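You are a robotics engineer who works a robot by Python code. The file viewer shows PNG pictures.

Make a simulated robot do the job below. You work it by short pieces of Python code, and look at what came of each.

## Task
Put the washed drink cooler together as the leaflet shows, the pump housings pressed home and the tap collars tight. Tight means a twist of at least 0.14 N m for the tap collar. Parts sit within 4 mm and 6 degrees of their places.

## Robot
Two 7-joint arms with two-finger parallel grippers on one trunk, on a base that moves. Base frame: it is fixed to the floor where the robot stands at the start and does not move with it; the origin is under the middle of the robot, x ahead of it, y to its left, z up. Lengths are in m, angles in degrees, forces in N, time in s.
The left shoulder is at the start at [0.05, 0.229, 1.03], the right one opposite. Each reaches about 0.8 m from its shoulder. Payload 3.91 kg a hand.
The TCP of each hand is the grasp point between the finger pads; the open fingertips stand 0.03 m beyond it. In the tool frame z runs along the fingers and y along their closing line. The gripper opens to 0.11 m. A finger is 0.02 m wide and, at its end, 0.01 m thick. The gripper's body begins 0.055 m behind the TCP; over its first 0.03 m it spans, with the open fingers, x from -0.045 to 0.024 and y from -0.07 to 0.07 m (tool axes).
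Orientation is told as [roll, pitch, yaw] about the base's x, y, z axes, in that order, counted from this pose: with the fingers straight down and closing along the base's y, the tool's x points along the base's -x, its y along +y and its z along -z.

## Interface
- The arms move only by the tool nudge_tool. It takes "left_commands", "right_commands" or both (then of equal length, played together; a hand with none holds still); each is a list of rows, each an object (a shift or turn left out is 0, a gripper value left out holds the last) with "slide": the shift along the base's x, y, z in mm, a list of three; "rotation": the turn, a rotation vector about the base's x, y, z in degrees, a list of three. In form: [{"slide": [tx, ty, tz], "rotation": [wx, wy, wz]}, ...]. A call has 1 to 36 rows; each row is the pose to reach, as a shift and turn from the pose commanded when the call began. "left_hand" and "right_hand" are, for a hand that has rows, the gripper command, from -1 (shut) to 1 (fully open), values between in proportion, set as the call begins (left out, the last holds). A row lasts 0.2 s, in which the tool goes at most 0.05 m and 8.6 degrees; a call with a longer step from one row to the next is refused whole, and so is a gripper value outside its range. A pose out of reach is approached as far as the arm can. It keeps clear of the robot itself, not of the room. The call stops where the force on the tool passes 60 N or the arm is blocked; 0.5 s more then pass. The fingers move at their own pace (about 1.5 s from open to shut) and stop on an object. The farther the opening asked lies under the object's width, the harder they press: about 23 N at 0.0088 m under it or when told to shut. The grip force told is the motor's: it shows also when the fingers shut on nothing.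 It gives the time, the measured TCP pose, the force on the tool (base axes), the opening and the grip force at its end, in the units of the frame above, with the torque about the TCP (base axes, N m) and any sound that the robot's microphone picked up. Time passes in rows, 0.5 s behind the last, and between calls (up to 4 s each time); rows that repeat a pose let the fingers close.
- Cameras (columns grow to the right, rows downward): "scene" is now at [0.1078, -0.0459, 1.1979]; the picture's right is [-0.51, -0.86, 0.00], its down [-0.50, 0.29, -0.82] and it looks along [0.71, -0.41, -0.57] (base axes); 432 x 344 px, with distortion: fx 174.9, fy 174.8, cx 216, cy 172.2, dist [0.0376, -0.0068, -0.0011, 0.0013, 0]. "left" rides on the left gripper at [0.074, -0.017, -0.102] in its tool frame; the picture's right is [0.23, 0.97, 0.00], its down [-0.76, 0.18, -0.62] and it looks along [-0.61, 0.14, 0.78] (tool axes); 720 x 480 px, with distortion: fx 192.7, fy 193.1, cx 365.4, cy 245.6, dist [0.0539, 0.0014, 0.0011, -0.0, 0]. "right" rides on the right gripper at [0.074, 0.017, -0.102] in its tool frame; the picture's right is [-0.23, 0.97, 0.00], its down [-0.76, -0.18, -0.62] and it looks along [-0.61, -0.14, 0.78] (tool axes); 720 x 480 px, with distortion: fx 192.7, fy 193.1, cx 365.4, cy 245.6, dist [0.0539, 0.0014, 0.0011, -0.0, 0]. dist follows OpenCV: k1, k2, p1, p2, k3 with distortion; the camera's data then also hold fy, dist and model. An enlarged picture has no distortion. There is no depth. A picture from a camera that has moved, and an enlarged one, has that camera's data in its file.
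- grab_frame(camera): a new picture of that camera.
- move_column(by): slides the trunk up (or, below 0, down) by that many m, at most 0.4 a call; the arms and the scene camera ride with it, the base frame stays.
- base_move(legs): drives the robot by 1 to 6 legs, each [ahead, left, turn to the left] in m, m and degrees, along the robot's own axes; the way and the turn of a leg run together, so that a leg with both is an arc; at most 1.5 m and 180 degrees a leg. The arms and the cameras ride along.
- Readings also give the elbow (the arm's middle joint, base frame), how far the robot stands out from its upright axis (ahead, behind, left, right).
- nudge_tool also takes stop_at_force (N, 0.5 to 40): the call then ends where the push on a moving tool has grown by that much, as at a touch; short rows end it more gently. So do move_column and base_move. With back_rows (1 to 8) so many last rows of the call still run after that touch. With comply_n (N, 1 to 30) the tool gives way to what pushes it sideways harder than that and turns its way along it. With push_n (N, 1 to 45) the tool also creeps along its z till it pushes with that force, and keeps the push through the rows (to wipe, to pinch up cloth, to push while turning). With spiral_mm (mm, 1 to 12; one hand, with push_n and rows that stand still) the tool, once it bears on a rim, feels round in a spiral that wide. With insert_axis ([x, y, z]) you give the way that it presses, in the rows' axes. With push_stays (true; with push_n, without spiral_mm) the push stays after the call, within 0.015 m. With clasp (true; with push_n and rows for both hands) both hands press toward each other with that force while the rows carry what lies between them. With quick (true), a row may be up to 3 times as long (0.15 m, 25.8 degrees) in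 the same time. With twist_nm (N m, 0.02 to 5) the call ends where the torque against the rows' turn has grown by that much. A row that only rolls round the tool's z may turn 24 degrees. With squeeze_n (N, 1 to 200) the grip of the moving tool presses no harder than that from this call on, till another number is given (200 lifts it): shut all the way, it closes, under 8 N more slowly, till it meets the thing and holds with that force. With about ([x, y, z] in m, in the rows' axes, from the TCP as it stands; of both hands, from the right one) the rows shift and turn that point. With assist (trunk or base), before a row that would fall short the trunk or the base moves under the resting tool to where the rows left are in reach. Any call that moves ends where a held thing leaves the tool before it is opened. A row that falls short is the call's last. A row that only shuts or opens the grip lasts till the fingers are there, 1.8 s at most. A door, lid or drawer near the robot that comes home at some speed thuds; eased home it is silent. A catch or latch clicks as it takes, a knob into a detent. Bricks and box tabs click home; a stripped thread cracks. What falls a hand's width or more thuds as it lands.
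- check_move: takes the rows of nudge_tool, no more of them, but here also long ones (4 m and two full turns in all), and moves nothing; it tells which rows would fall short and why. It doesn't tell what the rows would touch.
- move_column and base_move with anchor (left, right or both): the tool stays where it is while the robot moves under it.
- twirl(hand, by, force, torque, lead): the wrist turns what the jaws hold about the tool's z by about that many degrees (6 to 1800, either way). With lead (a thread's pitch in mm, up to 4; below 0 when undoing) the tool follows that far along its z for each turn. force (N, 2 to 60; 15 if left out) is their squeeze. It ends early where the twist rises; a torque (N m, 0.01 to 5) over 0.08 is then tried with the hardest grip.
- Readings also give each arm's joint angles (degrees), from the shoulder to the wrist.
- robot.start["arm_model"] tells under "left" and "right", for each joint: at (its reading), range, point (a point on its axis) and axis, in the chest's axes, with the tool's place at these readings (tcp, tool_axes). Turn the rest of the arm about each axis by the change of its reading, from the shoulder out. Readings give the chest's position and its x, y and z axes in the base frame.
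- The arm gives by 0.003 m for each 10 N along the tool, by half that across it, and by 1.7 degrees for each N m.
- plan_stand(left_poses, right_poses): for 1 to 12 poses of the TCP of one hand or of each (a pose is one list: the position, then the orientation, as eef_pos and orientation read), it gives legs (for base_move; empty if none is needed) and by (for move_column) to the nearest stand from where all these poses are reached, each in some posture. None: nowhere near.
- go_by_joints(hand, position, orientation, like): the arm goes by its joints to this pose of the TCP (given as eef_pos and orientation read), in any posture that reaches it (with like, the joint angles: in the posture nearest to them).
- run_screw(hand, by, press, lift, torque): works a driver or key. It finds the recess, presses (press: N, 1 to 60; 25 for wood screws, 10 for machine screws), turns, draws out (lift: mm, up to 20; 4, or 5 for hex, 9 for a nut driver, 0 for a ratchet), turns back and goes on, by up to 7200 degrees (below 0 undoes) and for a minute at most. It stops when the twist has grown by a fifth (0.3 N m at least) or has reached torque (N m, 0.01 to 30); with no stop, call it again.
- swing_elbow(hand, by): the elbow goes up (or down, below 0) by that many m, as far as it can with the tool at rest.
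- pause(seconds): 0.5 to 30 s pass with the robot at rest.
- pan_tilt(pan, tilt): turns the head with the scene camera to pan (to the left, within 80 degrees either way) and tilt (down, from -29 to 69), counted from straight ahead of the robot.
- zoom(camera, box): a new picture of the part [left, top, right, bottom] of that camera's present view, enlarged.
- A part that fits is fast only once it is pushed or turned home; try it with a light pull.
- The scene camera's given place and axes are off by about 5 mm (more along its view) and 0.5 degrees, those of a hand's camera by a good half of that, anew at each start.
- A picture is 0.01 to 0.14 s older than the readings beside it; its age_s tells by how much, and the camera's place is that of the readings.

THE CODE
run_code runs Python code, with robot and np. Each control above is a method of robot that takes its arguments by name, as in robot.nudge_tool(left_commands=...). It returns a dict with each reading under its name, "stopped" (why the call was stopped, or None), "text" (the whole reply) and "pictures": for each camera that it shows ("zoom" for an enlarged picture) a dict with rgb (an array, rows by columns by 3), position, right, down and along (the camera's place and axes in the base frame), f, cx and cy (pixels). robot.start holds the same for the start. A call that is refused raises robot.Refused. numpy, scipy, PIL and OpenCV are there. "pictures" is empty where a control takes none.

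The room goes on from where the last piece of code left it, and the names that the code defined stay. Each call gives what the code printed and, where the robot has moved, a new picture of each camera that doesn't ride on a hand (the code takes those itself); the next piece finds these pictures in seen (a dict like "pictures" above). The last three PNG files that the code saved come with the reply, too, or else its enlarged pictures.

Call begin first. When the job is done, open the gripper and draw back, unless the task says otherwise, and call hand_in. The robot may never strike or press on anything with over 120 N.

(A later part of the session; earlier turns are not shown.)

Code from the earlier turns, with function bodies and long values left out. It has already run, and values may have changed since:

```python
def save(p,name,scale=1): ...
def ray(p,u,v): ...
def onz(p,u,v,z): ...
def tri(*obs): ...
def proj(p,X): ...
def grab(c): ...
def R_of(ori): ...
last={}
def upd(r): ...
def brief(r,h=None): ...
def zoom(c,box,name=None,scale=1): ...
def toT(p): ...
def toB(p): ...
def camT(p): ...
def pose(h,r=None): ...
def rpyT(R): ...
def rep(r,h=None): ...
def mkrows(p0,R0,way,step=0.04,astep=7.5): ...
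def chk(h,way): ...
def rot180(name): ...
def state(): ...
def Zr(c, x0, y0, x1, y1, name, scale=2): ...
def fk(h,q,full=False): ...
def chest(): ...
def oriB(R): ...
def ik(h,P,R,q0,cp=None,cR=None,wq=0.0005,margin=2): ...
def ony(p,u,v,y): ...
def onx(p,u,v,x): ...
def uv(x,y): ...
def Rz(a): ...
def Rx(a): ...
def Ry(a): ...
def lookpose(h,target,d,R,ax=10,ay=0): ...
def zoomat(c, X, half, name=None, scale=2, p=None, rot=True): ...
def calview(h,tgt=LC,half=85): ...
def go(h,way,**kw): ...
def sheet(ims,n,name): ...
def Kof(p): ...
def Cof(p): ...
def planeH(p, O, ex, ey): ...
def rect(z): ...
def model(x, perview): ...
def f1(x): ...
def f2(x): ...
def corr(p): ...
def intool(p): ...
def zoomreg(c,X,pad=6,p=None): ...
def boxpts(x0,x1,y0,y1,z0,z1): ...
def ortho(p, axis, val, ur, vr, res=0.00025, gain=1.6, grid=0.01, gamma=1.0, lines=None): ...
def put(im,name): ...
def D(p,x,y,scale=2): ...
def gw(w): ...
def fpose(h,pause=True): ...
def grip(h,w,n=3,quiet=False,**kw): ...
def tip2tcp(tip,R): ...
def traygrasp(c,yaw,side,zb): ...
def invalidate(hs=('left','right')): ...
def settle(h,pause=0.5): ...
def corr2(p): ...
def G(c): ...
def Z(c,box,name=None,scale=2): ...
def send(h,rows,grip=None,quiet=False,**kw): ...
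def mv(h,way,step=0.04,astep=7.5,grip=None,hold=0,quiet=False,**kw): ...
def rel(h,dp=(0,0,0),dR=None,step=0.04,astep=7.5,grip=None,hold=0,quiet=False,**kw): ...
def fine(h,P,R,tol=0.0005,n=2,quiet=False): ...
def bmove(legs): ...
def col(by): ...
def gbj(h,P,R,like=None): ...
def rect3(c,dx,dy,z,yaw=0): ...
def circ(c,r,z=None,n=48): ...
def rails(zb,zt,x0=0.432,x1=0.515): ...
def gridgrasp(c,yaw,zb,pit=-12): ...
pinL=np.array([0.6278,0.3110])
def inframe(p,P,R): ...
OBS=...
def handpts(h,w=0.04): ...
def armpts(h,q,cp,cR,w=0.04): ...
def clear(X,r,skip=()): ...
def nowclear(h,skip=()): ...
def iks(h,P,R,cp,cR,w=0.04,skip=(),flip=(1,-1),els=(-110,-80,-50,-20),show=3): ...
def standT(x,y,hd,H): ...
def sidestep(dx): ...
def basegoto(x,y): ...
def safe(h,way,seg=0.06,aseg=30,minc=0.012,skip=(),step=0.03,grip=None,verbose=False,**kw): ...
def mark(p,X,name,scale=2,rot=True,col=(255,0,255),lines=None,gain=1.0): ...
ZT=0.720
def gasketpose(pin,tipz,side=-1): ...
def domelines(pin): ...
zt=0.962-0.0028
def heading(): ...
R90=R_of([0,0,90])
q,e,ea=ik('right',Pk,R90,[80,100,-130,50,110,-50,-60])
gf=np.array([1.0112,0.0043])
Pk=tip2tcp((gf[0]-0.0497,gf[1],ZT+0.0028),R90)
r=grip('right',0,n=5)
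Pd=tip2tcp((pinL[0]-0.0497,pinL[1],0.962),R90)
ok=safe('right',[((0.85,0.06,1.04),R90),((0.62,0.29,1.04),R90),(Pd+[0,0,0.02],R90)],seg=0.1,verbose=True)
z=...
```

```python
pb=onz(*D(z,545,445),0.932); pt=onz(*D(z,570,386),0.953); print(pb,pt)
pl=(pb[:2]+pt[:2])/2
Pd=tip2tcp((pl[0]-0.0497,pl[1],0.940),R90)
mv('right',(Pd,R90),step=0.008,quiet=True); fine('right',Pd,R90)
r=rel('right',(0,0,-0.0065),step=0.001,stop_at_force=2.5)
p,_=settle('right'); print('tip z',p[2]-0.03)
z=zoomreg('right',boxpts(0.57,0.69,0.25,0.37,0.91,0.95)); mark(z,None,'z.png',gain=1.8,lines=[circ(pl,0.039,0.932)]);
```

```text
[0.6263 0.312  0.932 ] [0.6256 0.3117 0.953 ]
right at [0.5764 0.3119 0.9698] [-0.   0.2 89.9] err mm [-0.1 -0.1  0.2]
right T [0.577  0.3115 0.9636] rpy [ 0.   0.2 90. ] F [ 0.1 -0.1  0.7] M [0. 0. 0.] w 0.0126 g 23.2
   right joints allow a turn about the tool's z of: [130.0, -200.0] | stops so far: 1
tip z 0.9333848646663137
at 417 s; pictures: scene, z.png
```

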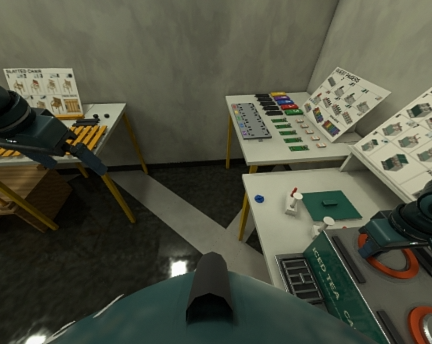

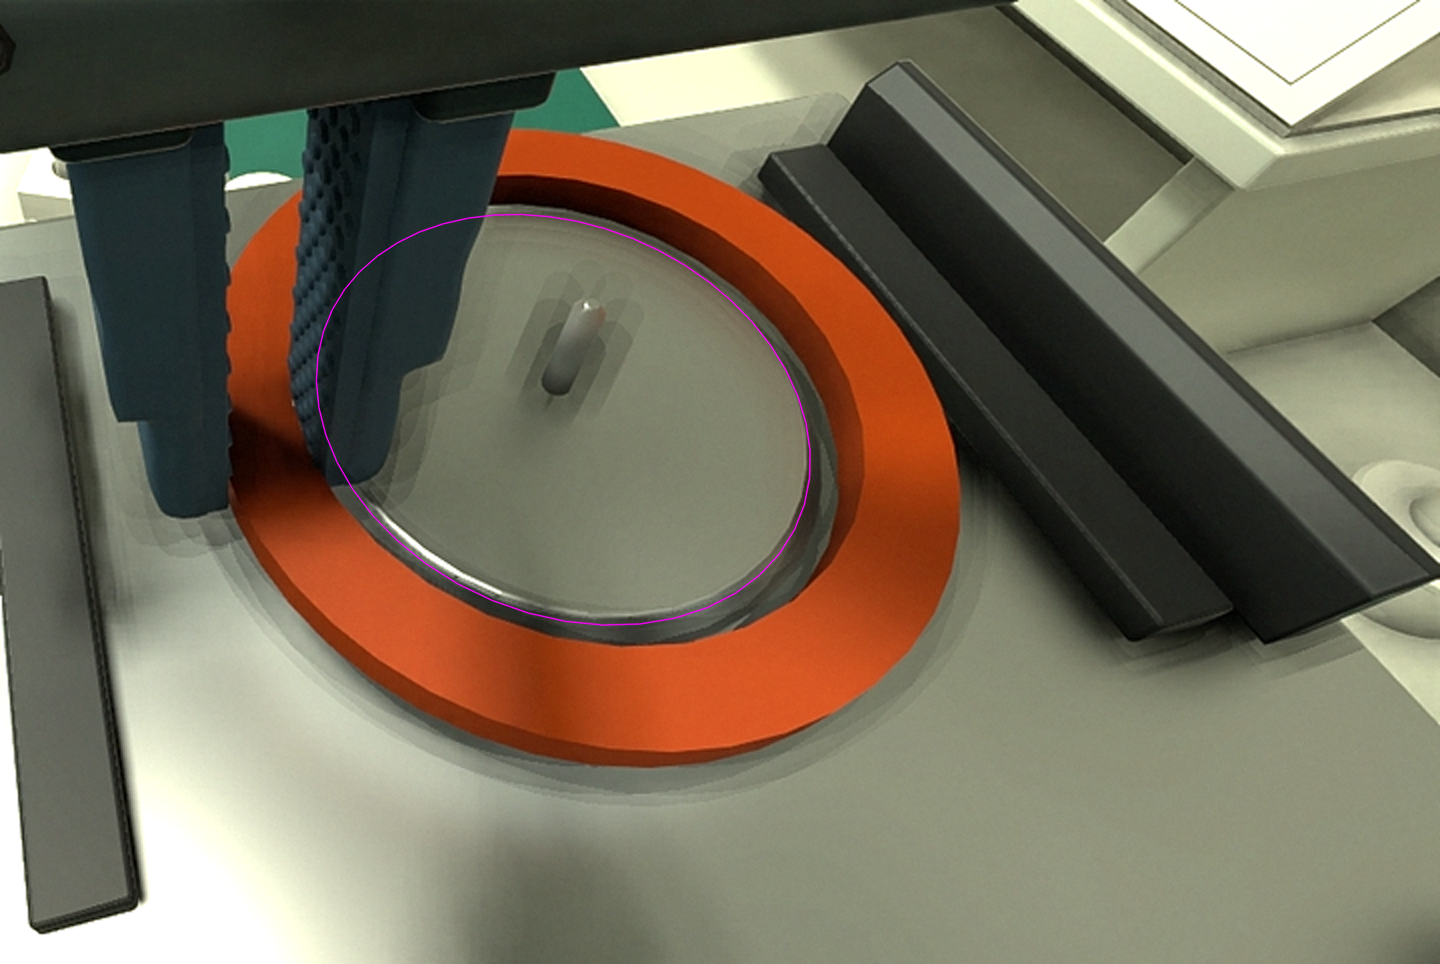

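```python
rel('right',(0,0.0011,-0.0008),hold=1,quiet=True)
grip('right',0.024,n=3)
rel('right',(0,0,0.04),step=0.01,quiet=True); settle('right')
pl=pl+[0,0.0011]
z=zoomreg('right',boxpts(0.57,0.69,0.25,0.37,0.91,0.95)); mark(z,None,'z.png',gain=1.8,lines=[circ(pl,0.0567,0.918)])
upd(robot.pan_tilt(pan=-45,tilt=55)); state()
z=zoomreg('scene',boxpts(0.57,0.69,0.25,0.37,0.91,0.95)); mark(z,None,'s.png',gain=1.8,lines=[circ(pl,0.0567,0.918)]);
```

```text
right T [0.5786 0.3118 0.9623] rpy [ 0.   0.2 90. ] F [0.5 0.1 0.2] M [-0.03 -0.02  0.01] w 0.0237 g 0.0
   right joints allow a turn about the tool's z of: [130.0, -200.0] | stops so far: 1
at 422 s; pictures: scene, z.png, s.png
```

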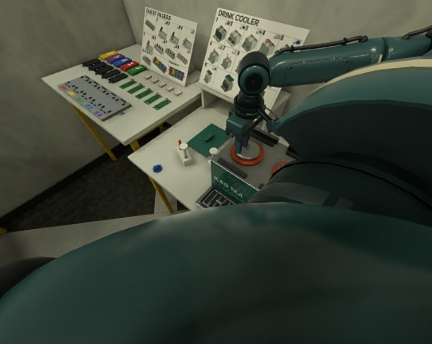

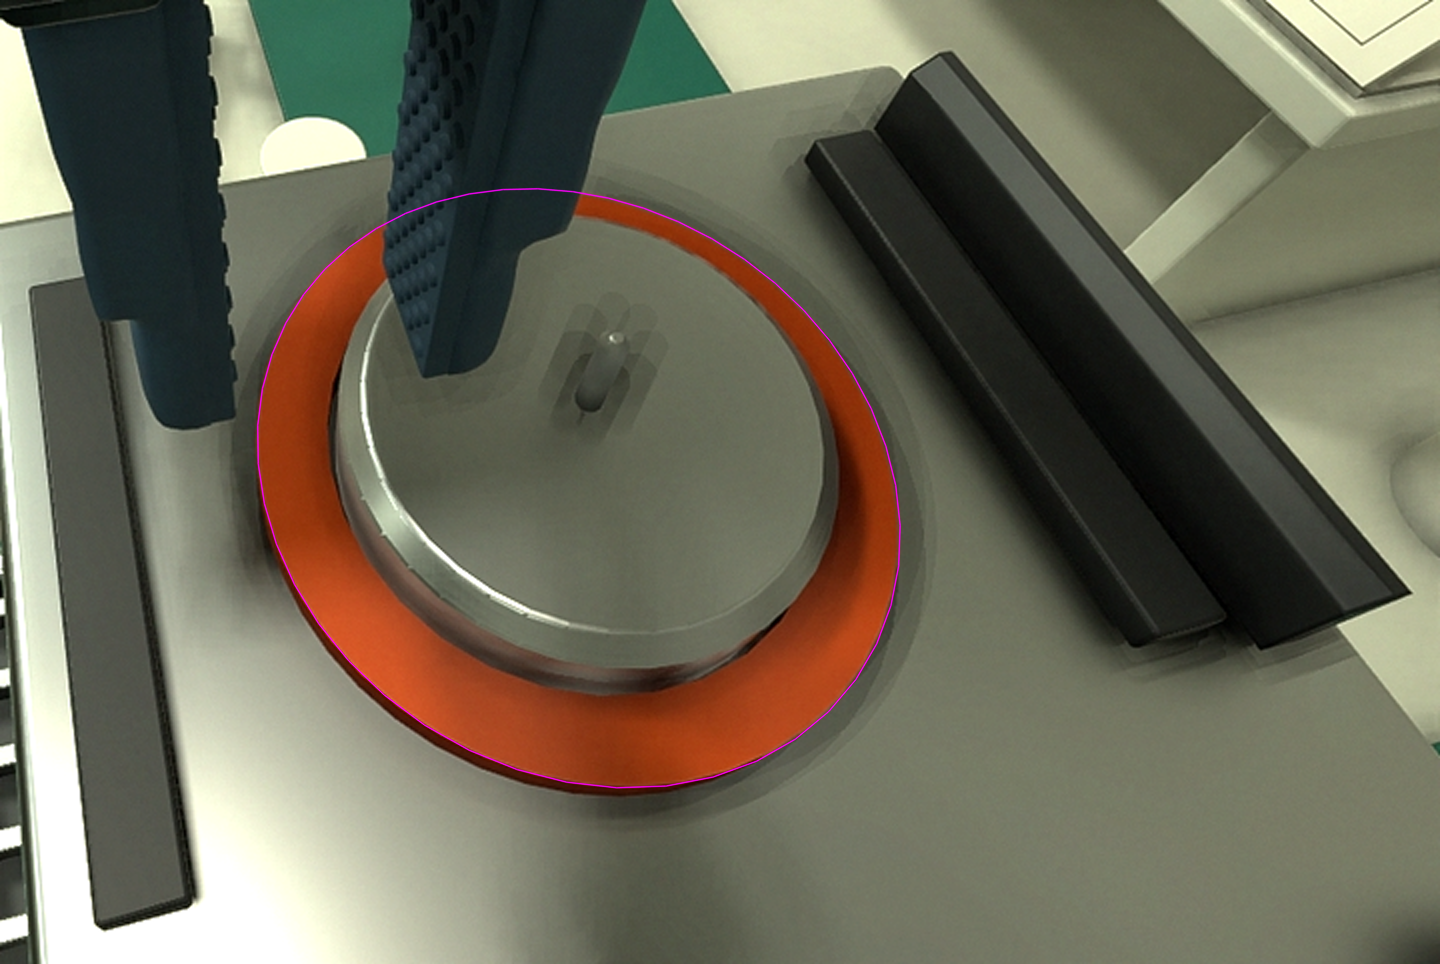

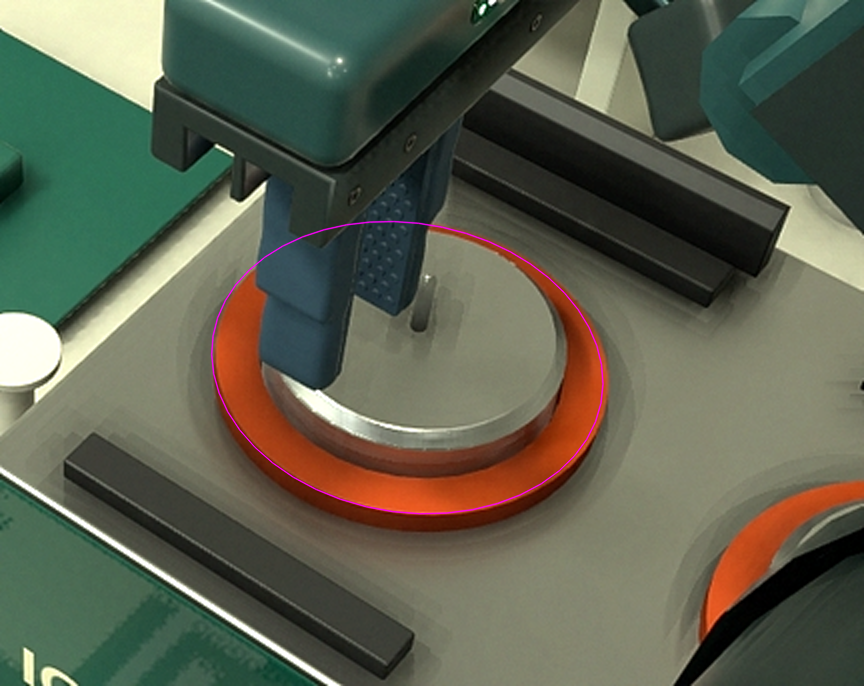

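```python
safe('right',[((0.6,0.28,1.1),R90),((0.76,0.16,1.1),R_of([0,-15,30]))],seg=0.12,aseg=40,grip=gw(0.06))
basegoto(0.178,0.16); col(1.14-chest()[0][2])
Rh=R_of([0,-20,5])
ok=safe('right',[((0.97,0.24,0.92),Rh)],seg=0.08,verbose=True)
settle('right')
H1=zoomreg('right',boxpts(0.98,1.1,0.14,0.33,0.72,0.77)); mark(H1,None,'z.png',gain=1.8)
put(np.hstack([ortho(H1,'z',0.769,(0.24,0.33),(0.97,1.06),res=0.00015,gain=1.8),ortho(H1,'z',0.737,(0.13,0.22),(1.02,1.11),res=0.00015,gain=2.5,gamma=0.8)]),'o.png')
```

```text
right clear (0.1514, 'stops', 50) [88.2, 136.9, -77.6, 126.1, 87.2, -87.4, 43.5] elbow [ 0.619 -0.143  1.234] H 1.226
base [0.1791 0.1563 1.2252] heading 84.4 None
  took 1.4
chest [0.1787 0.1567 1.1427] None
[0.828 0.251 0.983] (0.0723, 'stops', 50) [86.7, 132.2, -84.0, 113.0, 81.7, -80.6, 44.3] [ 0.635 -0.035  1.151]
[0.899 0.245 0.951] (0.0792, 'stops', 43) [88.1, 126.0, -90.8, 97.4, 78.0, -74.4, 44.5] [ 0.657 -0.005  1.143]
[0.97 0.24 0.92] (0.0796, 'leaf2', 8) [88.8, 116.9, -97.3, 78.3, 78.5, -67.1, 44.4] [0.682 0.032 1.14 ]
right clear (0.0796, 'leaf2', 8) [88.8, 116.9, -97.3, 78.3, 78.5, -67.1, 44.4] elbow [0.682 0.032 1.14 ] H 1.138
at 434 s; pictures: scene, z.png, o.png
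```

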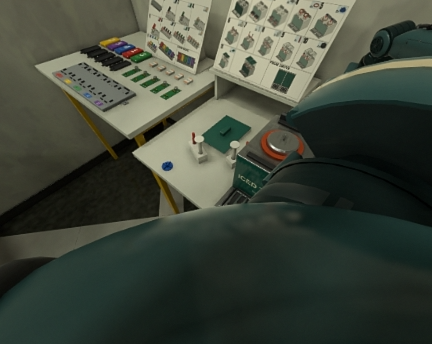

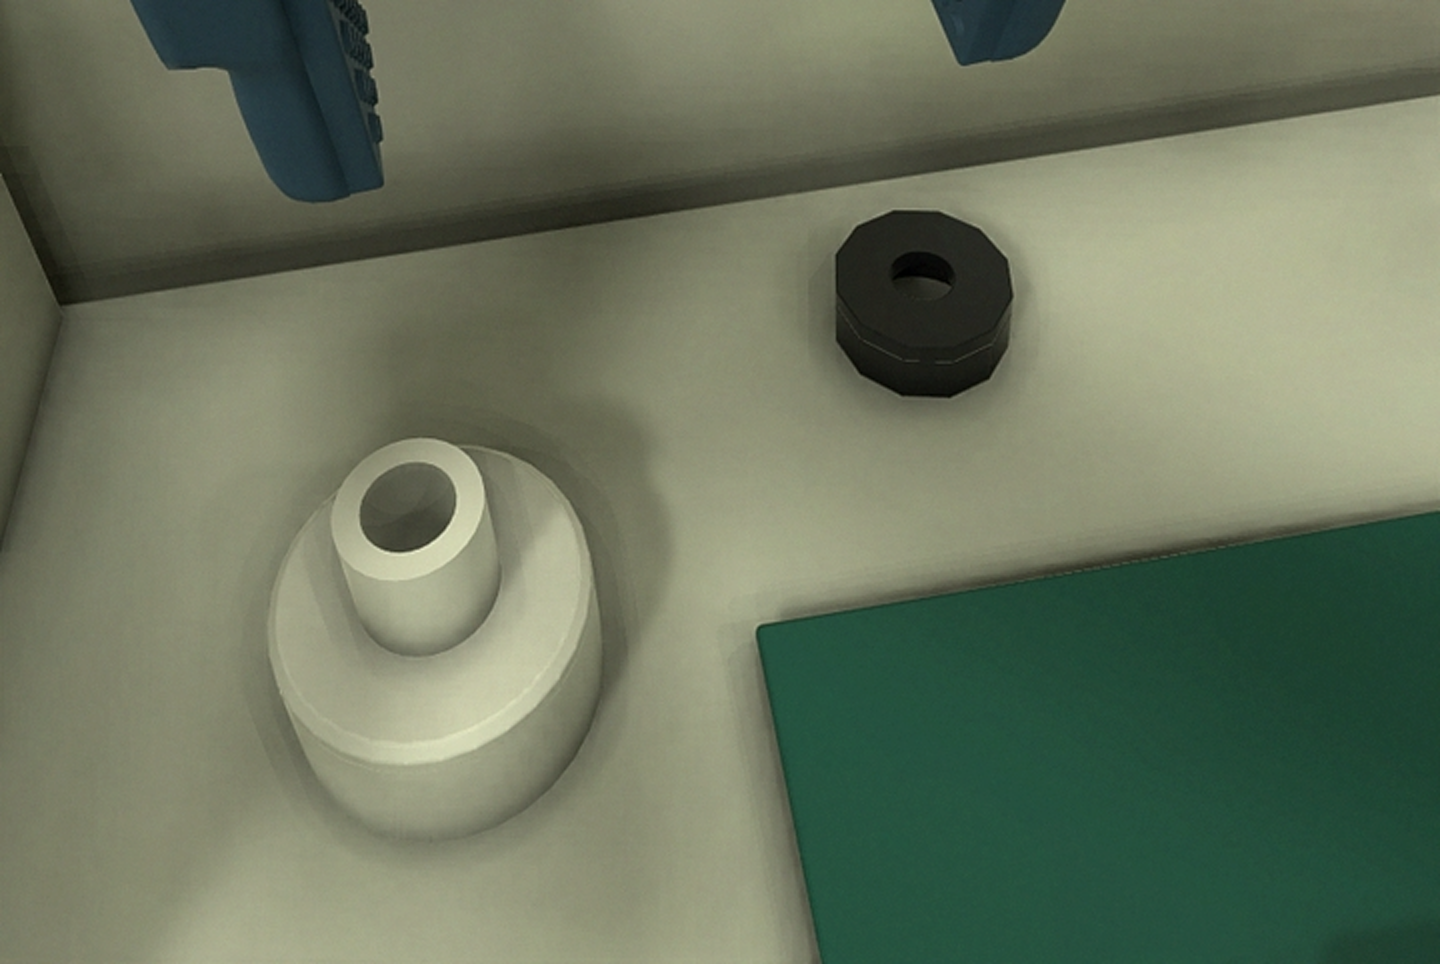

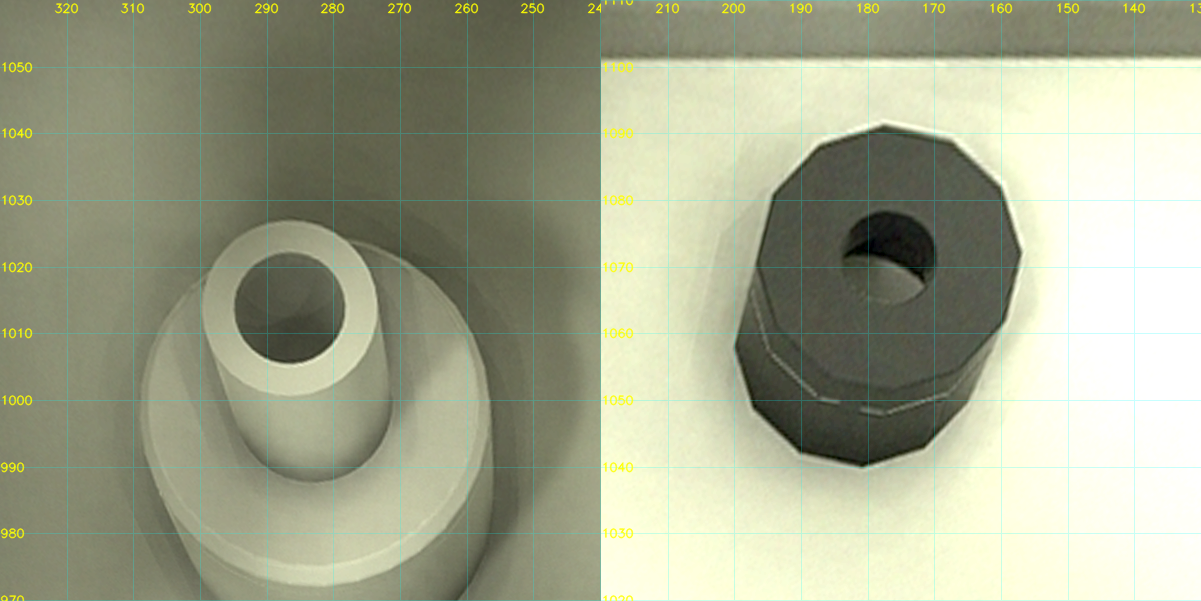

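```python
hf=np.array([1.014,0.2865])
Ph=tip2tcp(np.r_[hf,0.7525]+Rz(5)@np.array([0.0027,0,0]),Rh)
ok=safe('right',[(Ph+[-0.01,0,0.06],Rh),(Ph+[-0.005,0,0.03],Rh)],seg=0.05,step=0.02,skip=('housF',),grip=gw(0.046),verbose=True)
assert ok
fine('right',Ph+[-0.005,0,0.03],Rh)
z=zoomreg('right',boxpts(0.98,1.05,0.24,0.33,0.72,0.79)); mark(z,None,'z.png',gain=1.8,lines=[circ(hf,0.013,0.769),circ(hf,0.013,0.745),circ(hf,0.029,0.72)]);
```

```text
[0.983 0.262 0.88 ] (0.0561, 'leaf1', 8) [89.4, 110.5, -105.3, 71.8, 80.8, -60.2, 45.6] [0.7   0.068 1.131]
[0.996 0.286 0.841] (0.0307, 'shelf', 9) [89.4, 102.1, -115.0, 62.7, 86.9, -52.5, 45.5] [0.711 0.11  1.127]
[1.001 0.286 0.811] (0.0267, 'shelf', 8) [88.0, 97.7, -123.2, 57.5, 95.1, -45.3, 43.3] [0.719 0.128 1.129]
right clear (0.0267, 'shelf', 8) [88.0, 97.7, -123.2, 57.5, 95.1, -45.3, 43.3] elbow [0.719 0.128 1.129] H 1.138
right at [1.0013 0.2857 0.8107] [  0.2 -19.9   4.9] err mm [ 0.1  0.1 -0. ]
at 440 s; pictures: scene, z.png
```

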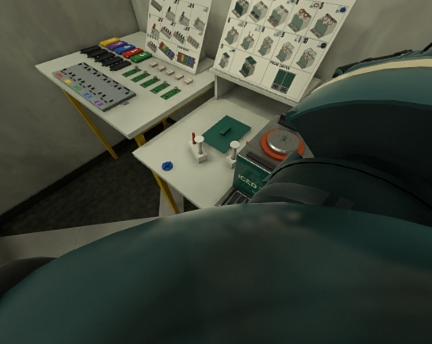

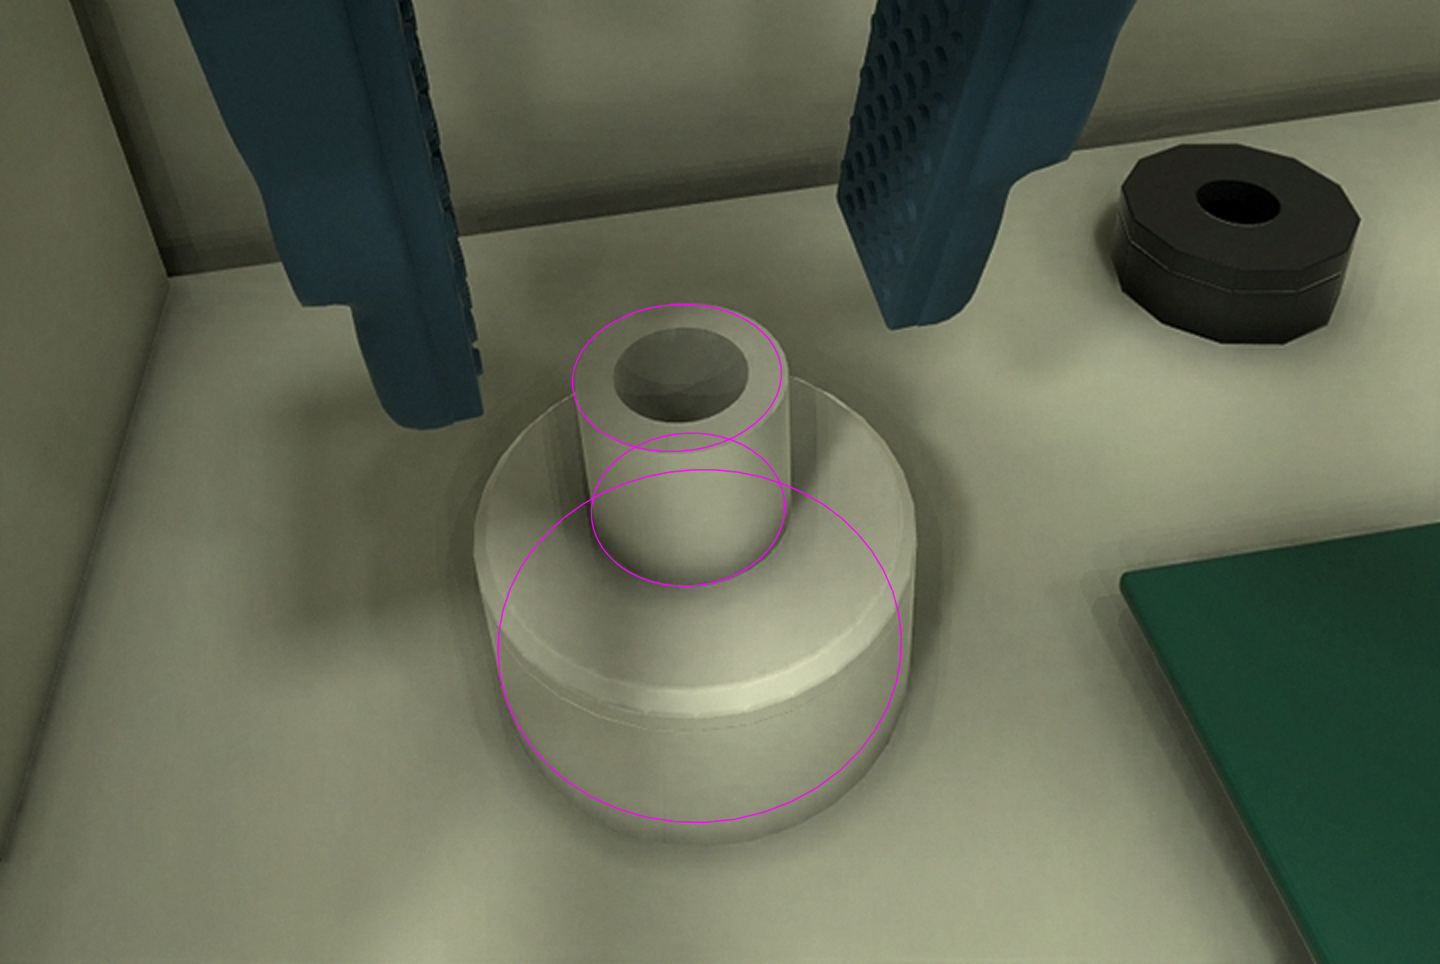

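```python
Ph=Ph+[0,-0.0005,0]
r=mv('right',(Ph,Rh),step=0.008,stop_at_force=4); fine('right',Ph,Rh,n=1); print(nowclear('right',('housF',)))
r=grip('right',0,n=5)
assert 0.022<r['right_gripper_width']<0.028
OBS.pop('housF')
Rs=R_of([0,-20,90]); hs=np.array([0.455,0.555]); Ps=tip2tcp(np.r_[hs,0.7525]+Rz(90)@np.array([0.0027,0,0]),Rs)
ok=safe('right',[(Ph+[-0.005,-0.01,0.05],Rh),((0.92,0.25,1.03),Rh),((0.74,0.36,1.05),R_of([0,-20,50])),((0.5,0.55,1.03),Rs),(Ps+[0,0,0.1],Rs),(Ps+[0,0,0.015],Rs)],seg=0.1,verbose=True)
```

```text
right T [1.0079 0.2854 0.7816] rpy [  0.2 -19.9   5. ] F [-0.1 -0.2 -0.5] M [ 0.01 -0.01 -0.01] w 0.0453 g 0.0
   right joints allow a turn about the tool's z of: [130.0, -210.0] | stops so far: 1
right at [1.0062 0.2854 0.7806] [ -0.2 -20.2   5. ] err mm [ 0.2 -0.   0.1]
(0.0275, 'shelf', 8)
right T [1.0065 0.2865 0.7803] rpy [ -0.3 -19.9   5.2] F [ 0.3 -0.8  0.6] M [ 0.    0.   -0.02] w 0.0249 g 22.3
   right joints allow a turn about the tool's z of: [130.0, -210.0] | stops so far: 1
[1.001 0.275 0.831] (0.0367, 'shelf', 8) [88.2, 100.8, -117.9, 59.3, 91.7, -49.6, 42.2] [0.716 0.117 1.128]
[0.974 0.267 0.897] (0.0502, 'leaf1', 8) [85.8, 111.2, -100.2, 74.8, 80.1, -63.0, 47.4] [0.698 0.062 1.143]
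[0.947 0.258 0.964] (0.0595, 'leaf2', 8) [83.6, 117.9, -86.9, 85.2, 78.2, -74.6, 49.0] [0.678 0.032 1.151]
[0.92 0.25 1.03] (0.0719, 'leaf2', 8) [81.6, 122.1, -74.8, 91.7, 79.4, -85.4, 49.5] [0.667 0.011 1.163]
[0.86  0.287 1.037] (0.0852, 'leaf2', 12) [82.4, 124.5, -73.2, 104.9, 82.7, -85.2, 45.3] [0.661 0.002 1.165]
[0.8   0.323 1.043] (0.1035, 'stops', 50) [85.9, 123.6, -72.5, 115.6, 84.9, -86.8, 41.4] [0.663 0.006 1.157]
[0.74 0.36 1.05] (0.1026, 'stops', 50) [85.5, 120.0, -69.0, 122.9, 89.1, -87.8, 37.7] [0.676 0.021 1.157]
[0.68  0.408 1.045] (0.0958, 'domeL', 47) [83.5, 111.4, -67.1, 128.3, 89.2, -87.0, 41.8] [0.698 0.059 1.158]
[0.62  0.455 1.04 ] (0.1175, 'domeL', 47) [81.3, 99.0, -64.6, 130.3, 87.7, -88.3, 45.7] [0.717 0.126 1.15 ]
[0.56  0.503 1.035] (0.136, 'domeR', 78) [79.9, 84.3, -63.4, 128.7, 84.9, -90.5, 47.6] [0.721 0.204 1.139]
[0.5  0.55 1.03] (0.1243, 'domeL', 78) [82.7, 69.9, -67.5, 124.0, 82.0, -91.3, 46.5] [0.708 0.281 1.131]
[0.478 0.549 0.955] (0.0998, 'domeL', 78) [73.4, 68.0, -72.6, 127.1, 70.6, -83.4, 52.3] [0.704 0.287 1.108]
[0.455 0.547 0.881] (0.0649, 'tubeA', 47) [66.6, 64.0, -80.4, 126.4, 58.0, -76.3, 58.6] [0.696 0.301 1.082]
[0.455 0.547 0.796] (0.0275, 'domeL', 69) [56.9, 60.3, -84.7, 119.1, 46.4, -67.3, 60.4] [0.685 0.304 1.049]
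right clear (0.0275, 'domeL', 69) [56.9, 60.3, -84.7, 119.1, 46.4, -67.3, 60.4] elbow [0.685 0.304 1.049] H 1.14
at 459 s; pictures: scene
```

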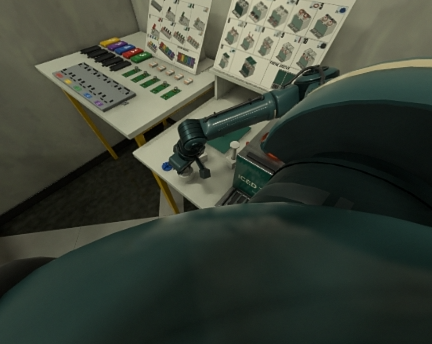

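```python
settle('right')
r=rel('right',(0,0,-0.019),step=0.002,stop_at_force=2.5)
p,_=settle('right'); print((p-Ps)*1000,nowclear('right'))
assert abs(p[2]-Ps[2])<0.004
grip('right',0.05,n=3,quiet=True)
rel('right',(0,-0.01,0.05),step=0.015,quiet=True); settle('right')
z=zoomreg('right',boxpts(0.41,0.5,0.5,0.6,0.72,0.79)); mark(z,None,'z.png',gain=1.5,lines=[circ(hs,0.013,0.769)])
OBS['housL']=(0.424,0.486,0.524,0.586,0.72,0.77)
Rc=R_of([0,-32,15]); cf=np.array([1.0715,0.177])
Pc=tip2tcp(np.r_[cf,0.7275]+Rz(15)@np.array([0.003,0,0]),Rc)
ok=safe('right',[((0.48,0.55,1.03),Rs),((0.74,0.34,1.06),R_of([0,-25,50])),((0.95,0.18,0.98),Rc),(Pc+[-0.02,-0.005,0.08],Rc)],seg=0.1,grip=gw(0.06))
q,e,ea=ik('right',Pc,Rc,last['right_joint angles']); print(q,e,clear(*armpts('right',q,*chest(),0.06),('table',)))
```

```text
right T [0.456  0.5472 0.7805] rpy [ -0.4 -19.7  90.4] F [-0.4  0.2  0.6] M [ 0.01 -0.01  0.  ] w 0.0249 g 22.8
STOPPED stopped in row 10 (right hand): the force on the tool changed by as much as was asked; the commanded pose now lies on the row's line, as far along as the tool got
   right joints allow a turn about the tool's z of: [180.0, -260.0] | stops so far: 1 | stopped in row 10 (right hand): the force on the tool changed by as much as was asked; the commanded pose now lies on the row's line, as far along as the tool got
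[ 0.5727 -1.1006  0.2211] (0.018, 'domeL', 69)
right clear (0.0606, 'wall', 47) [110.8, 119.3, -122.6, 58.0, 80.1, -41.4, 16.1] elbow [0.675 0.035 1.081] H 1.14
[ 146.746   117.8016 -144.5591   33.3157   78.6827  -38.4009   -1.5964] 5.563415068563784e-06 (0.0098, 'domeR', 78)
at 479 s; pictures: scene, z.png
```

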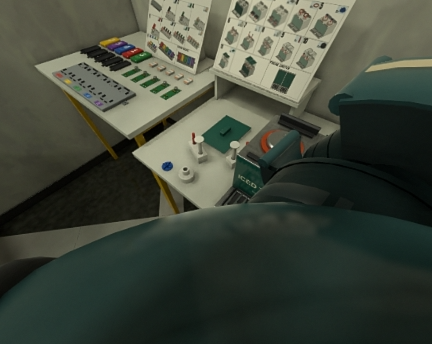

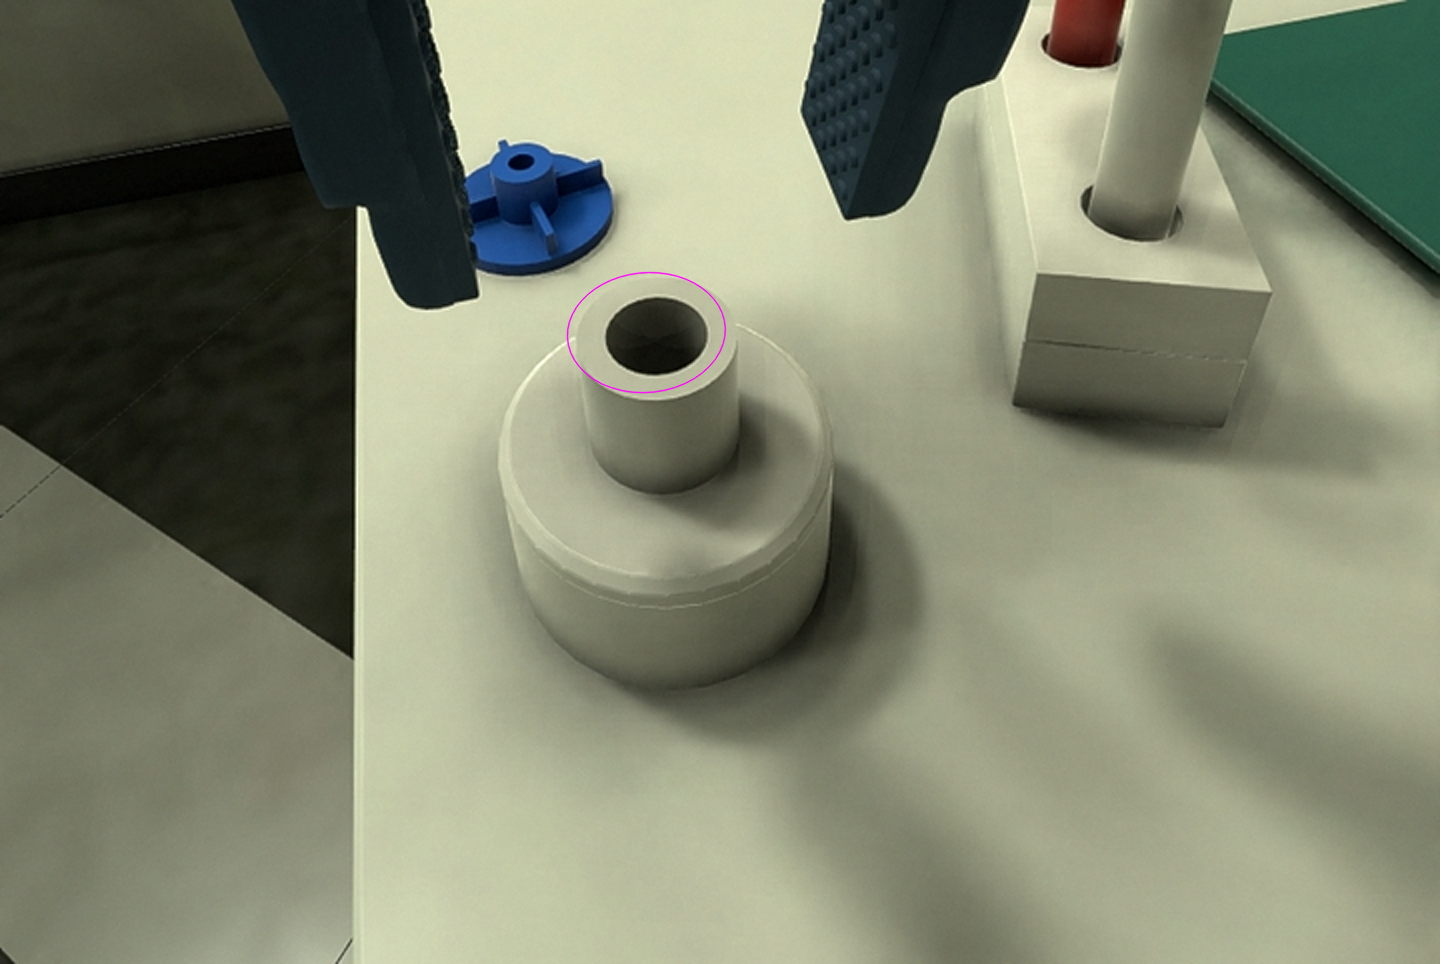

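```python
r=robot.swing_elbow(hand='right',by=0.05); rep(r,'right'); invalidate(['right']); print(r['right_joint angles'],toT(r['right_elbow']))
ok=safe('right',[(Pc+[-0.008,-0.002,0.028],Rc)],seg=0.02,step=0.01,verbose=True,skip=('table',),stop_at_force=8)
if ok:
    fine('right',Pc+[-0.008,-0.002,0.028],Rc)
    z=zoomreg('right',boxpts(1.04,1.1,0.13,0.22,0.72,0.77)); mark(z,None,'z.png',gain=1.8,lines=[circ(cf,0.0195,0.737,12),circ(cf,0.007,0.737)])
q,e,ea=ik('right',Pc,Rc,last['right_joint angles']); print(q,e,clear(*armpts('right',q,*chest(),0.06),('table',)))
```

```text
right T [1.0393 0.169  0.8299] rpy [  0.1 -32.1  15.1] F [ 0.9 -0.5  0. ] M [-0.01  0.01  0.01] w 0.0599 g 0.0
   stops so far: 1
[89.4, 113.2, -123.9, 58.3, 100.5, -29.9, 16.3] [0.69   0.0493 1.1295]
[1.043 0.169 0.814] (0.0571, 'wall', 47) [94.3, 111.3, -130.3, 54.7, 103.4, -28.4, 13.7] [0.691 0.057 1.118]
[1.047 0.17  0.797] (0.0525, 'wall', 47) [101.6, 109.6, -138.5, 50.2, 107.1, -27.4, 9.9] [0.697 0.069 1.105]
[1.051 0.172 0.781] (0.0505, 'wall', 47) [116.0, 110.6, -146.3, 45.3, 102.6, -29.5, 7.4] [0.694 0.075 1.083]
right clear (0.0505, 'wall', 47) [116.0, 110.6, -146.3, 45.3, 102.6, -29.5, 7.4] elbow [0.694 0.075 1.083] H 1.141
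right at [1.0511 0.1717 0.7813] [  0.  -32.2  14.9] err mm [-0.  -0.1 -0.4]
[ 147.9799  117.8772 -144.9999   32.4945   78.4076  -38.3337   -2.219 ] 4.5604904492222845e-06 (0.0101, 'domeR', 78)
at 487 s; pictures: scene, z.png
```

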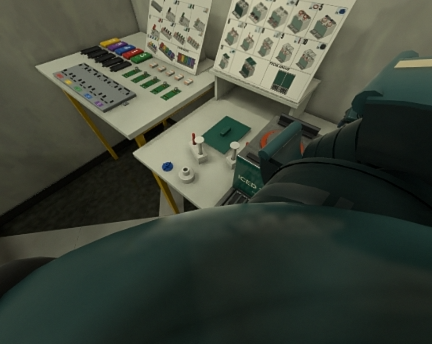

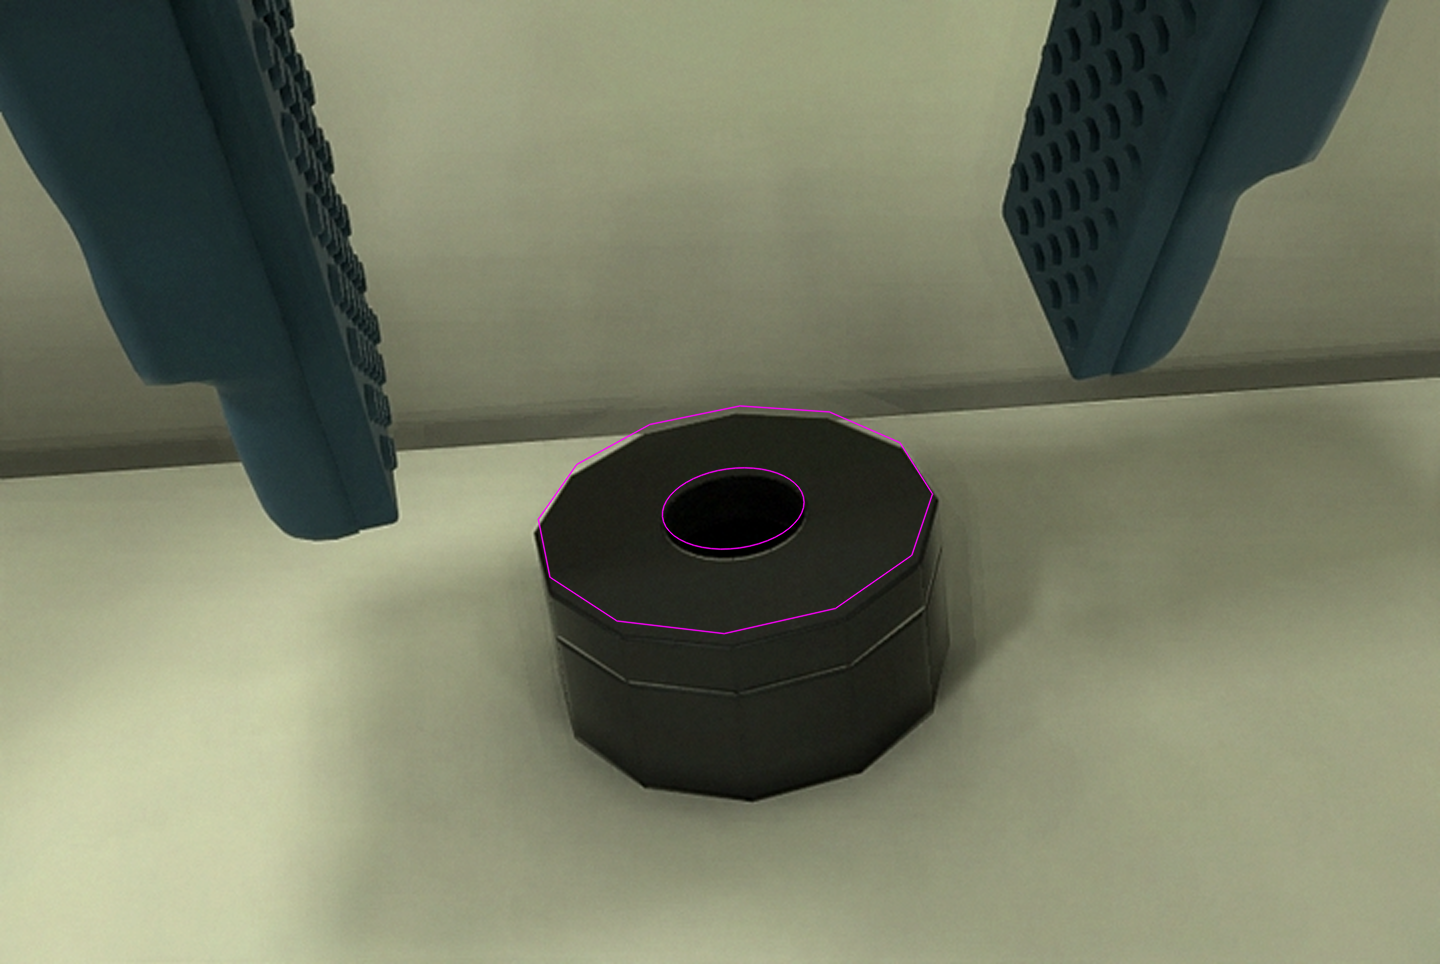

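```python
cf=np.array([1.0705,0.177]); Pc=tip2tcp(np.r_[cf,0.7275]+Rz(15)@np.array([0.002,0,0]),Rc)
mv('right',(Pc+[0,0,0.03],Rc),step=0.005,quiet=True)
r=robot.move_column(by=-0.024,stop_at_force=6); rep(r,'right'); invalidate()
p,_=settle('right'); print((p-Pc)*1000,last['right_joint angles'],nowclear('right',('table',)))
r=mv('right',(Pc,Rc),step=0.003,stop_at_force=4); fine('right',Pc,Rc,n=1); print(last['right_joint angles'],nowclear('right',('table',)))
r=grip('right',0,n=5)
assert 0.033<r['right_gripper_width']<0.041
rel('right',(-0.01,0,0.03),step=0.01,quiet=True)
z=zoomreg('right',boxpts(1.03,1.09,0.13,0.22,0.74,0.79)); mark(z,None,'z.png',gain=1.8);
```

```text
right T [1.0571 0.1736 0.7593] rpy [  0.1 -32.3  15.1] F [-0.1 -0.3  0.2] M [-0.01 -0.    0.  ] w 0.0599 g 0.0
   stops so far: 1
[-0.2475  0.0086  6.2853] [125.6, 112.4, -145.4, 41.7, 94.7, -33.9, 5.6] (0.0297, 'stops', 67)
right T [1.0576 0.1746 0.753 ] rpy [ -0.1 -31.7  15.1] F [ 0.7 -0.7 -1.2] M [ 0.01 -0.01  0.  ] w 0.0599 g 0.1
   right joints allow a turn about the tool's z of: [170.0, -170.0] | stops so far: 1
right at [1.057  0.1736 0.753 ] [ -0.1 -31.7  15.1] err mm [ 0.  -0.2 -0.1]
[131.2, 113.7, -144.8, 39.9, 89.6, -36.3, 4.4] (0.0178, 'stops', 67)
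right T [1.0576 0.1747 0.7531] rpy [ -0.1 -31.7  15.1] F [ 0.3  0.1 -0.7] M [ 0.02 -0.02  0.02] w 0.0386 g 22.3
   right joints allow a turn about the tool's z of: [170.0, -170.0] | stops so far: 1
at 495 s; pictures: scene, z.png
```

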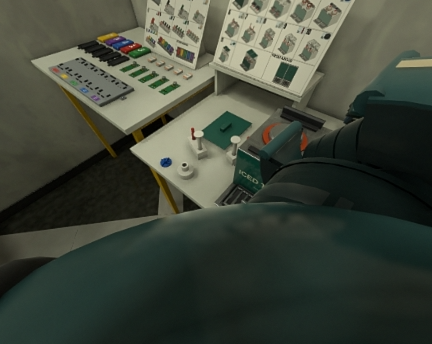

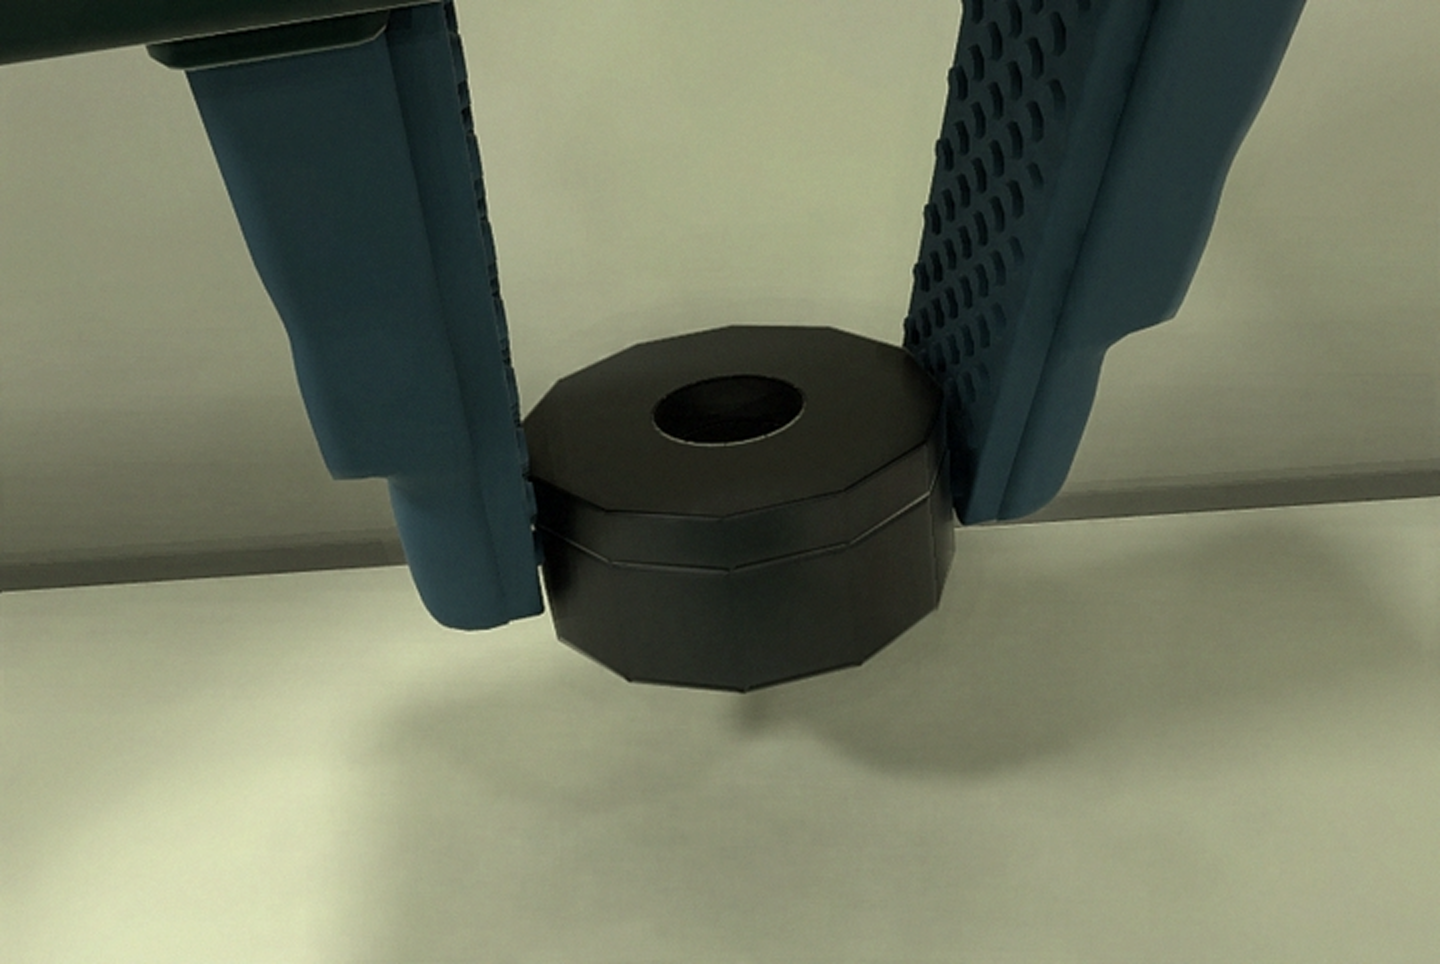

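```python
col(0.12)
safe('right',[((0.95,0.17,1.04),Rc),((0.76,0.32,1.1),R_of([0,-32,60]))],seg=0.1,aseg=45)
basegoto(0.04,0.25); bmove([[0,0,-45]])
Rs=R_of([0,-32,15]); cs=np.array([0.46,0.465]); Ps=tip2tcp(np.r_[cs,0.7275]+Rz(15)@np.array([0.002,0,0]),Rs)
ok=safe('right',[((0.5,0.2,1.1),Rs),((0.44,0.45,1.05),Rs),(Ps+[0,0,0.1],Rs),(Ps+[0,0,0.015],Rs)],seg=0.1,skip=('table',))
assert ok
settle('right')
r=rel('right',(0,0,-0.019),step=0.002,stop_at_force=2.5)
p,_=settle('right'); print((p-Ps)*1000,nowclear('right',('table',)))
assert abs(p[2]-Ps[2])<0.004
grip('right',0.055,n=3,quiet=True)
rel('right',(-0.015,0,0.05),step=0.015,quiet=True); settle('right')
z=zoomreg('right',boxpts(0.41,0.5,0.42,0.6,0.72,0.79)); mark(z,None,'z.png',gain=1.5,lines=[circ(cs,0.007,0.736)]);
```

```text
chest [0.1787 0.1572 1.2357] None
right clear (0.152, 'domeL', 50) [91.7, 137.7, -85.2, 128.3, 84.0, -64.6, 16.3] elbow [ 0.612 -0.054  1.234] H 1.237
base [0.0445 0.2527 1.2357] heading 84.4 None
  took 2.2
base [0.0446 0.2526 1.2357] heading 38.4 None
NOT MOVED: right hand would fall short: row 2, 3, 4, 5, 6, 7, 8, 9 (row 2: joint 4 at its end (1 is at the shoulder); short by 0.063 m and 0.0 degrees; another posture of the arm reaches the last pose; with assist the robot looks for a place from which the rows are in reach)
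Traceback (most recent call last):
  File "code81", line 7, in <module>
    assert ok
           ^^
AssertionError
at 508 s; pictures: scene
```

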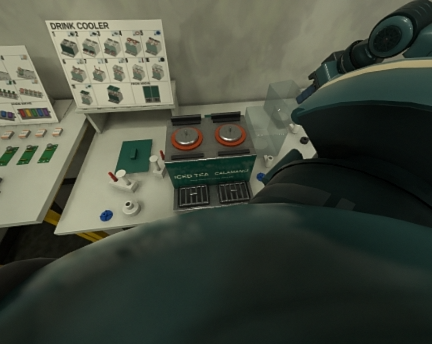

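```python
ok=safe('right',[((0.64,0.22,1.1),Rs),((0.54,0.47,1.05),Rs),(Ps+[0,0,0.14],Rs),(Ps+[0,0,0.015],Rs)],seg=0.1,skip=('table',))
assert ok
settle('right')
r=rel('right',(0,0,-0.019),step=0.002,stop_at_force=2.5)
p,_=settle('right'); print((p-Ps)*1000,nowclear('right',('table',)))
assert abs(p[2]-Ps[2])<0.004
grip('right',0.055,n=3,quiet=True)
rel('right',(-0.015,0,0.05),step=0.015,quiet=True); settle('right')
z=zoomreg('right',boxpts(0.41,0.5,0.42,0.6,0.72,0.79)); mark(z,None,'z.png',gain=1.5,lines=[circ(cs,0.007,0.736)]);
```

```text
right clear (0.0232, 'housL', 50) [54.9, 18.6, -104.2, 87.4, 22.8, -76.9, 114.6] elbow [0.463 0.192 1.062] H 1.237
right T [0.4474 0.4619 0.7541] rpy [  0.2 -32.2  14.9] F [-0.9 -1.   0.2] M [ 0.01 -0.01 -0.04] w 0.0386 g 22.9
STOPPED stopped in row 10 (right hand): the force on the tool changed by as much as was asked; the commanded pose now lies on the row's line, as far along as the tool got
   right joints allow a turn about the tool's z of: [110.0, -310.0] | stops so far: 1 | stopped in row 10 (right hand): the force on the tool changed by as much as was asked; the commanded pose now lies on the row's line, as far along as the tool got
[ 0.0091 -0.3857  0.6394] (0.021, 'trays', 1)
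at 527 s; pictures: scene, z.png
```

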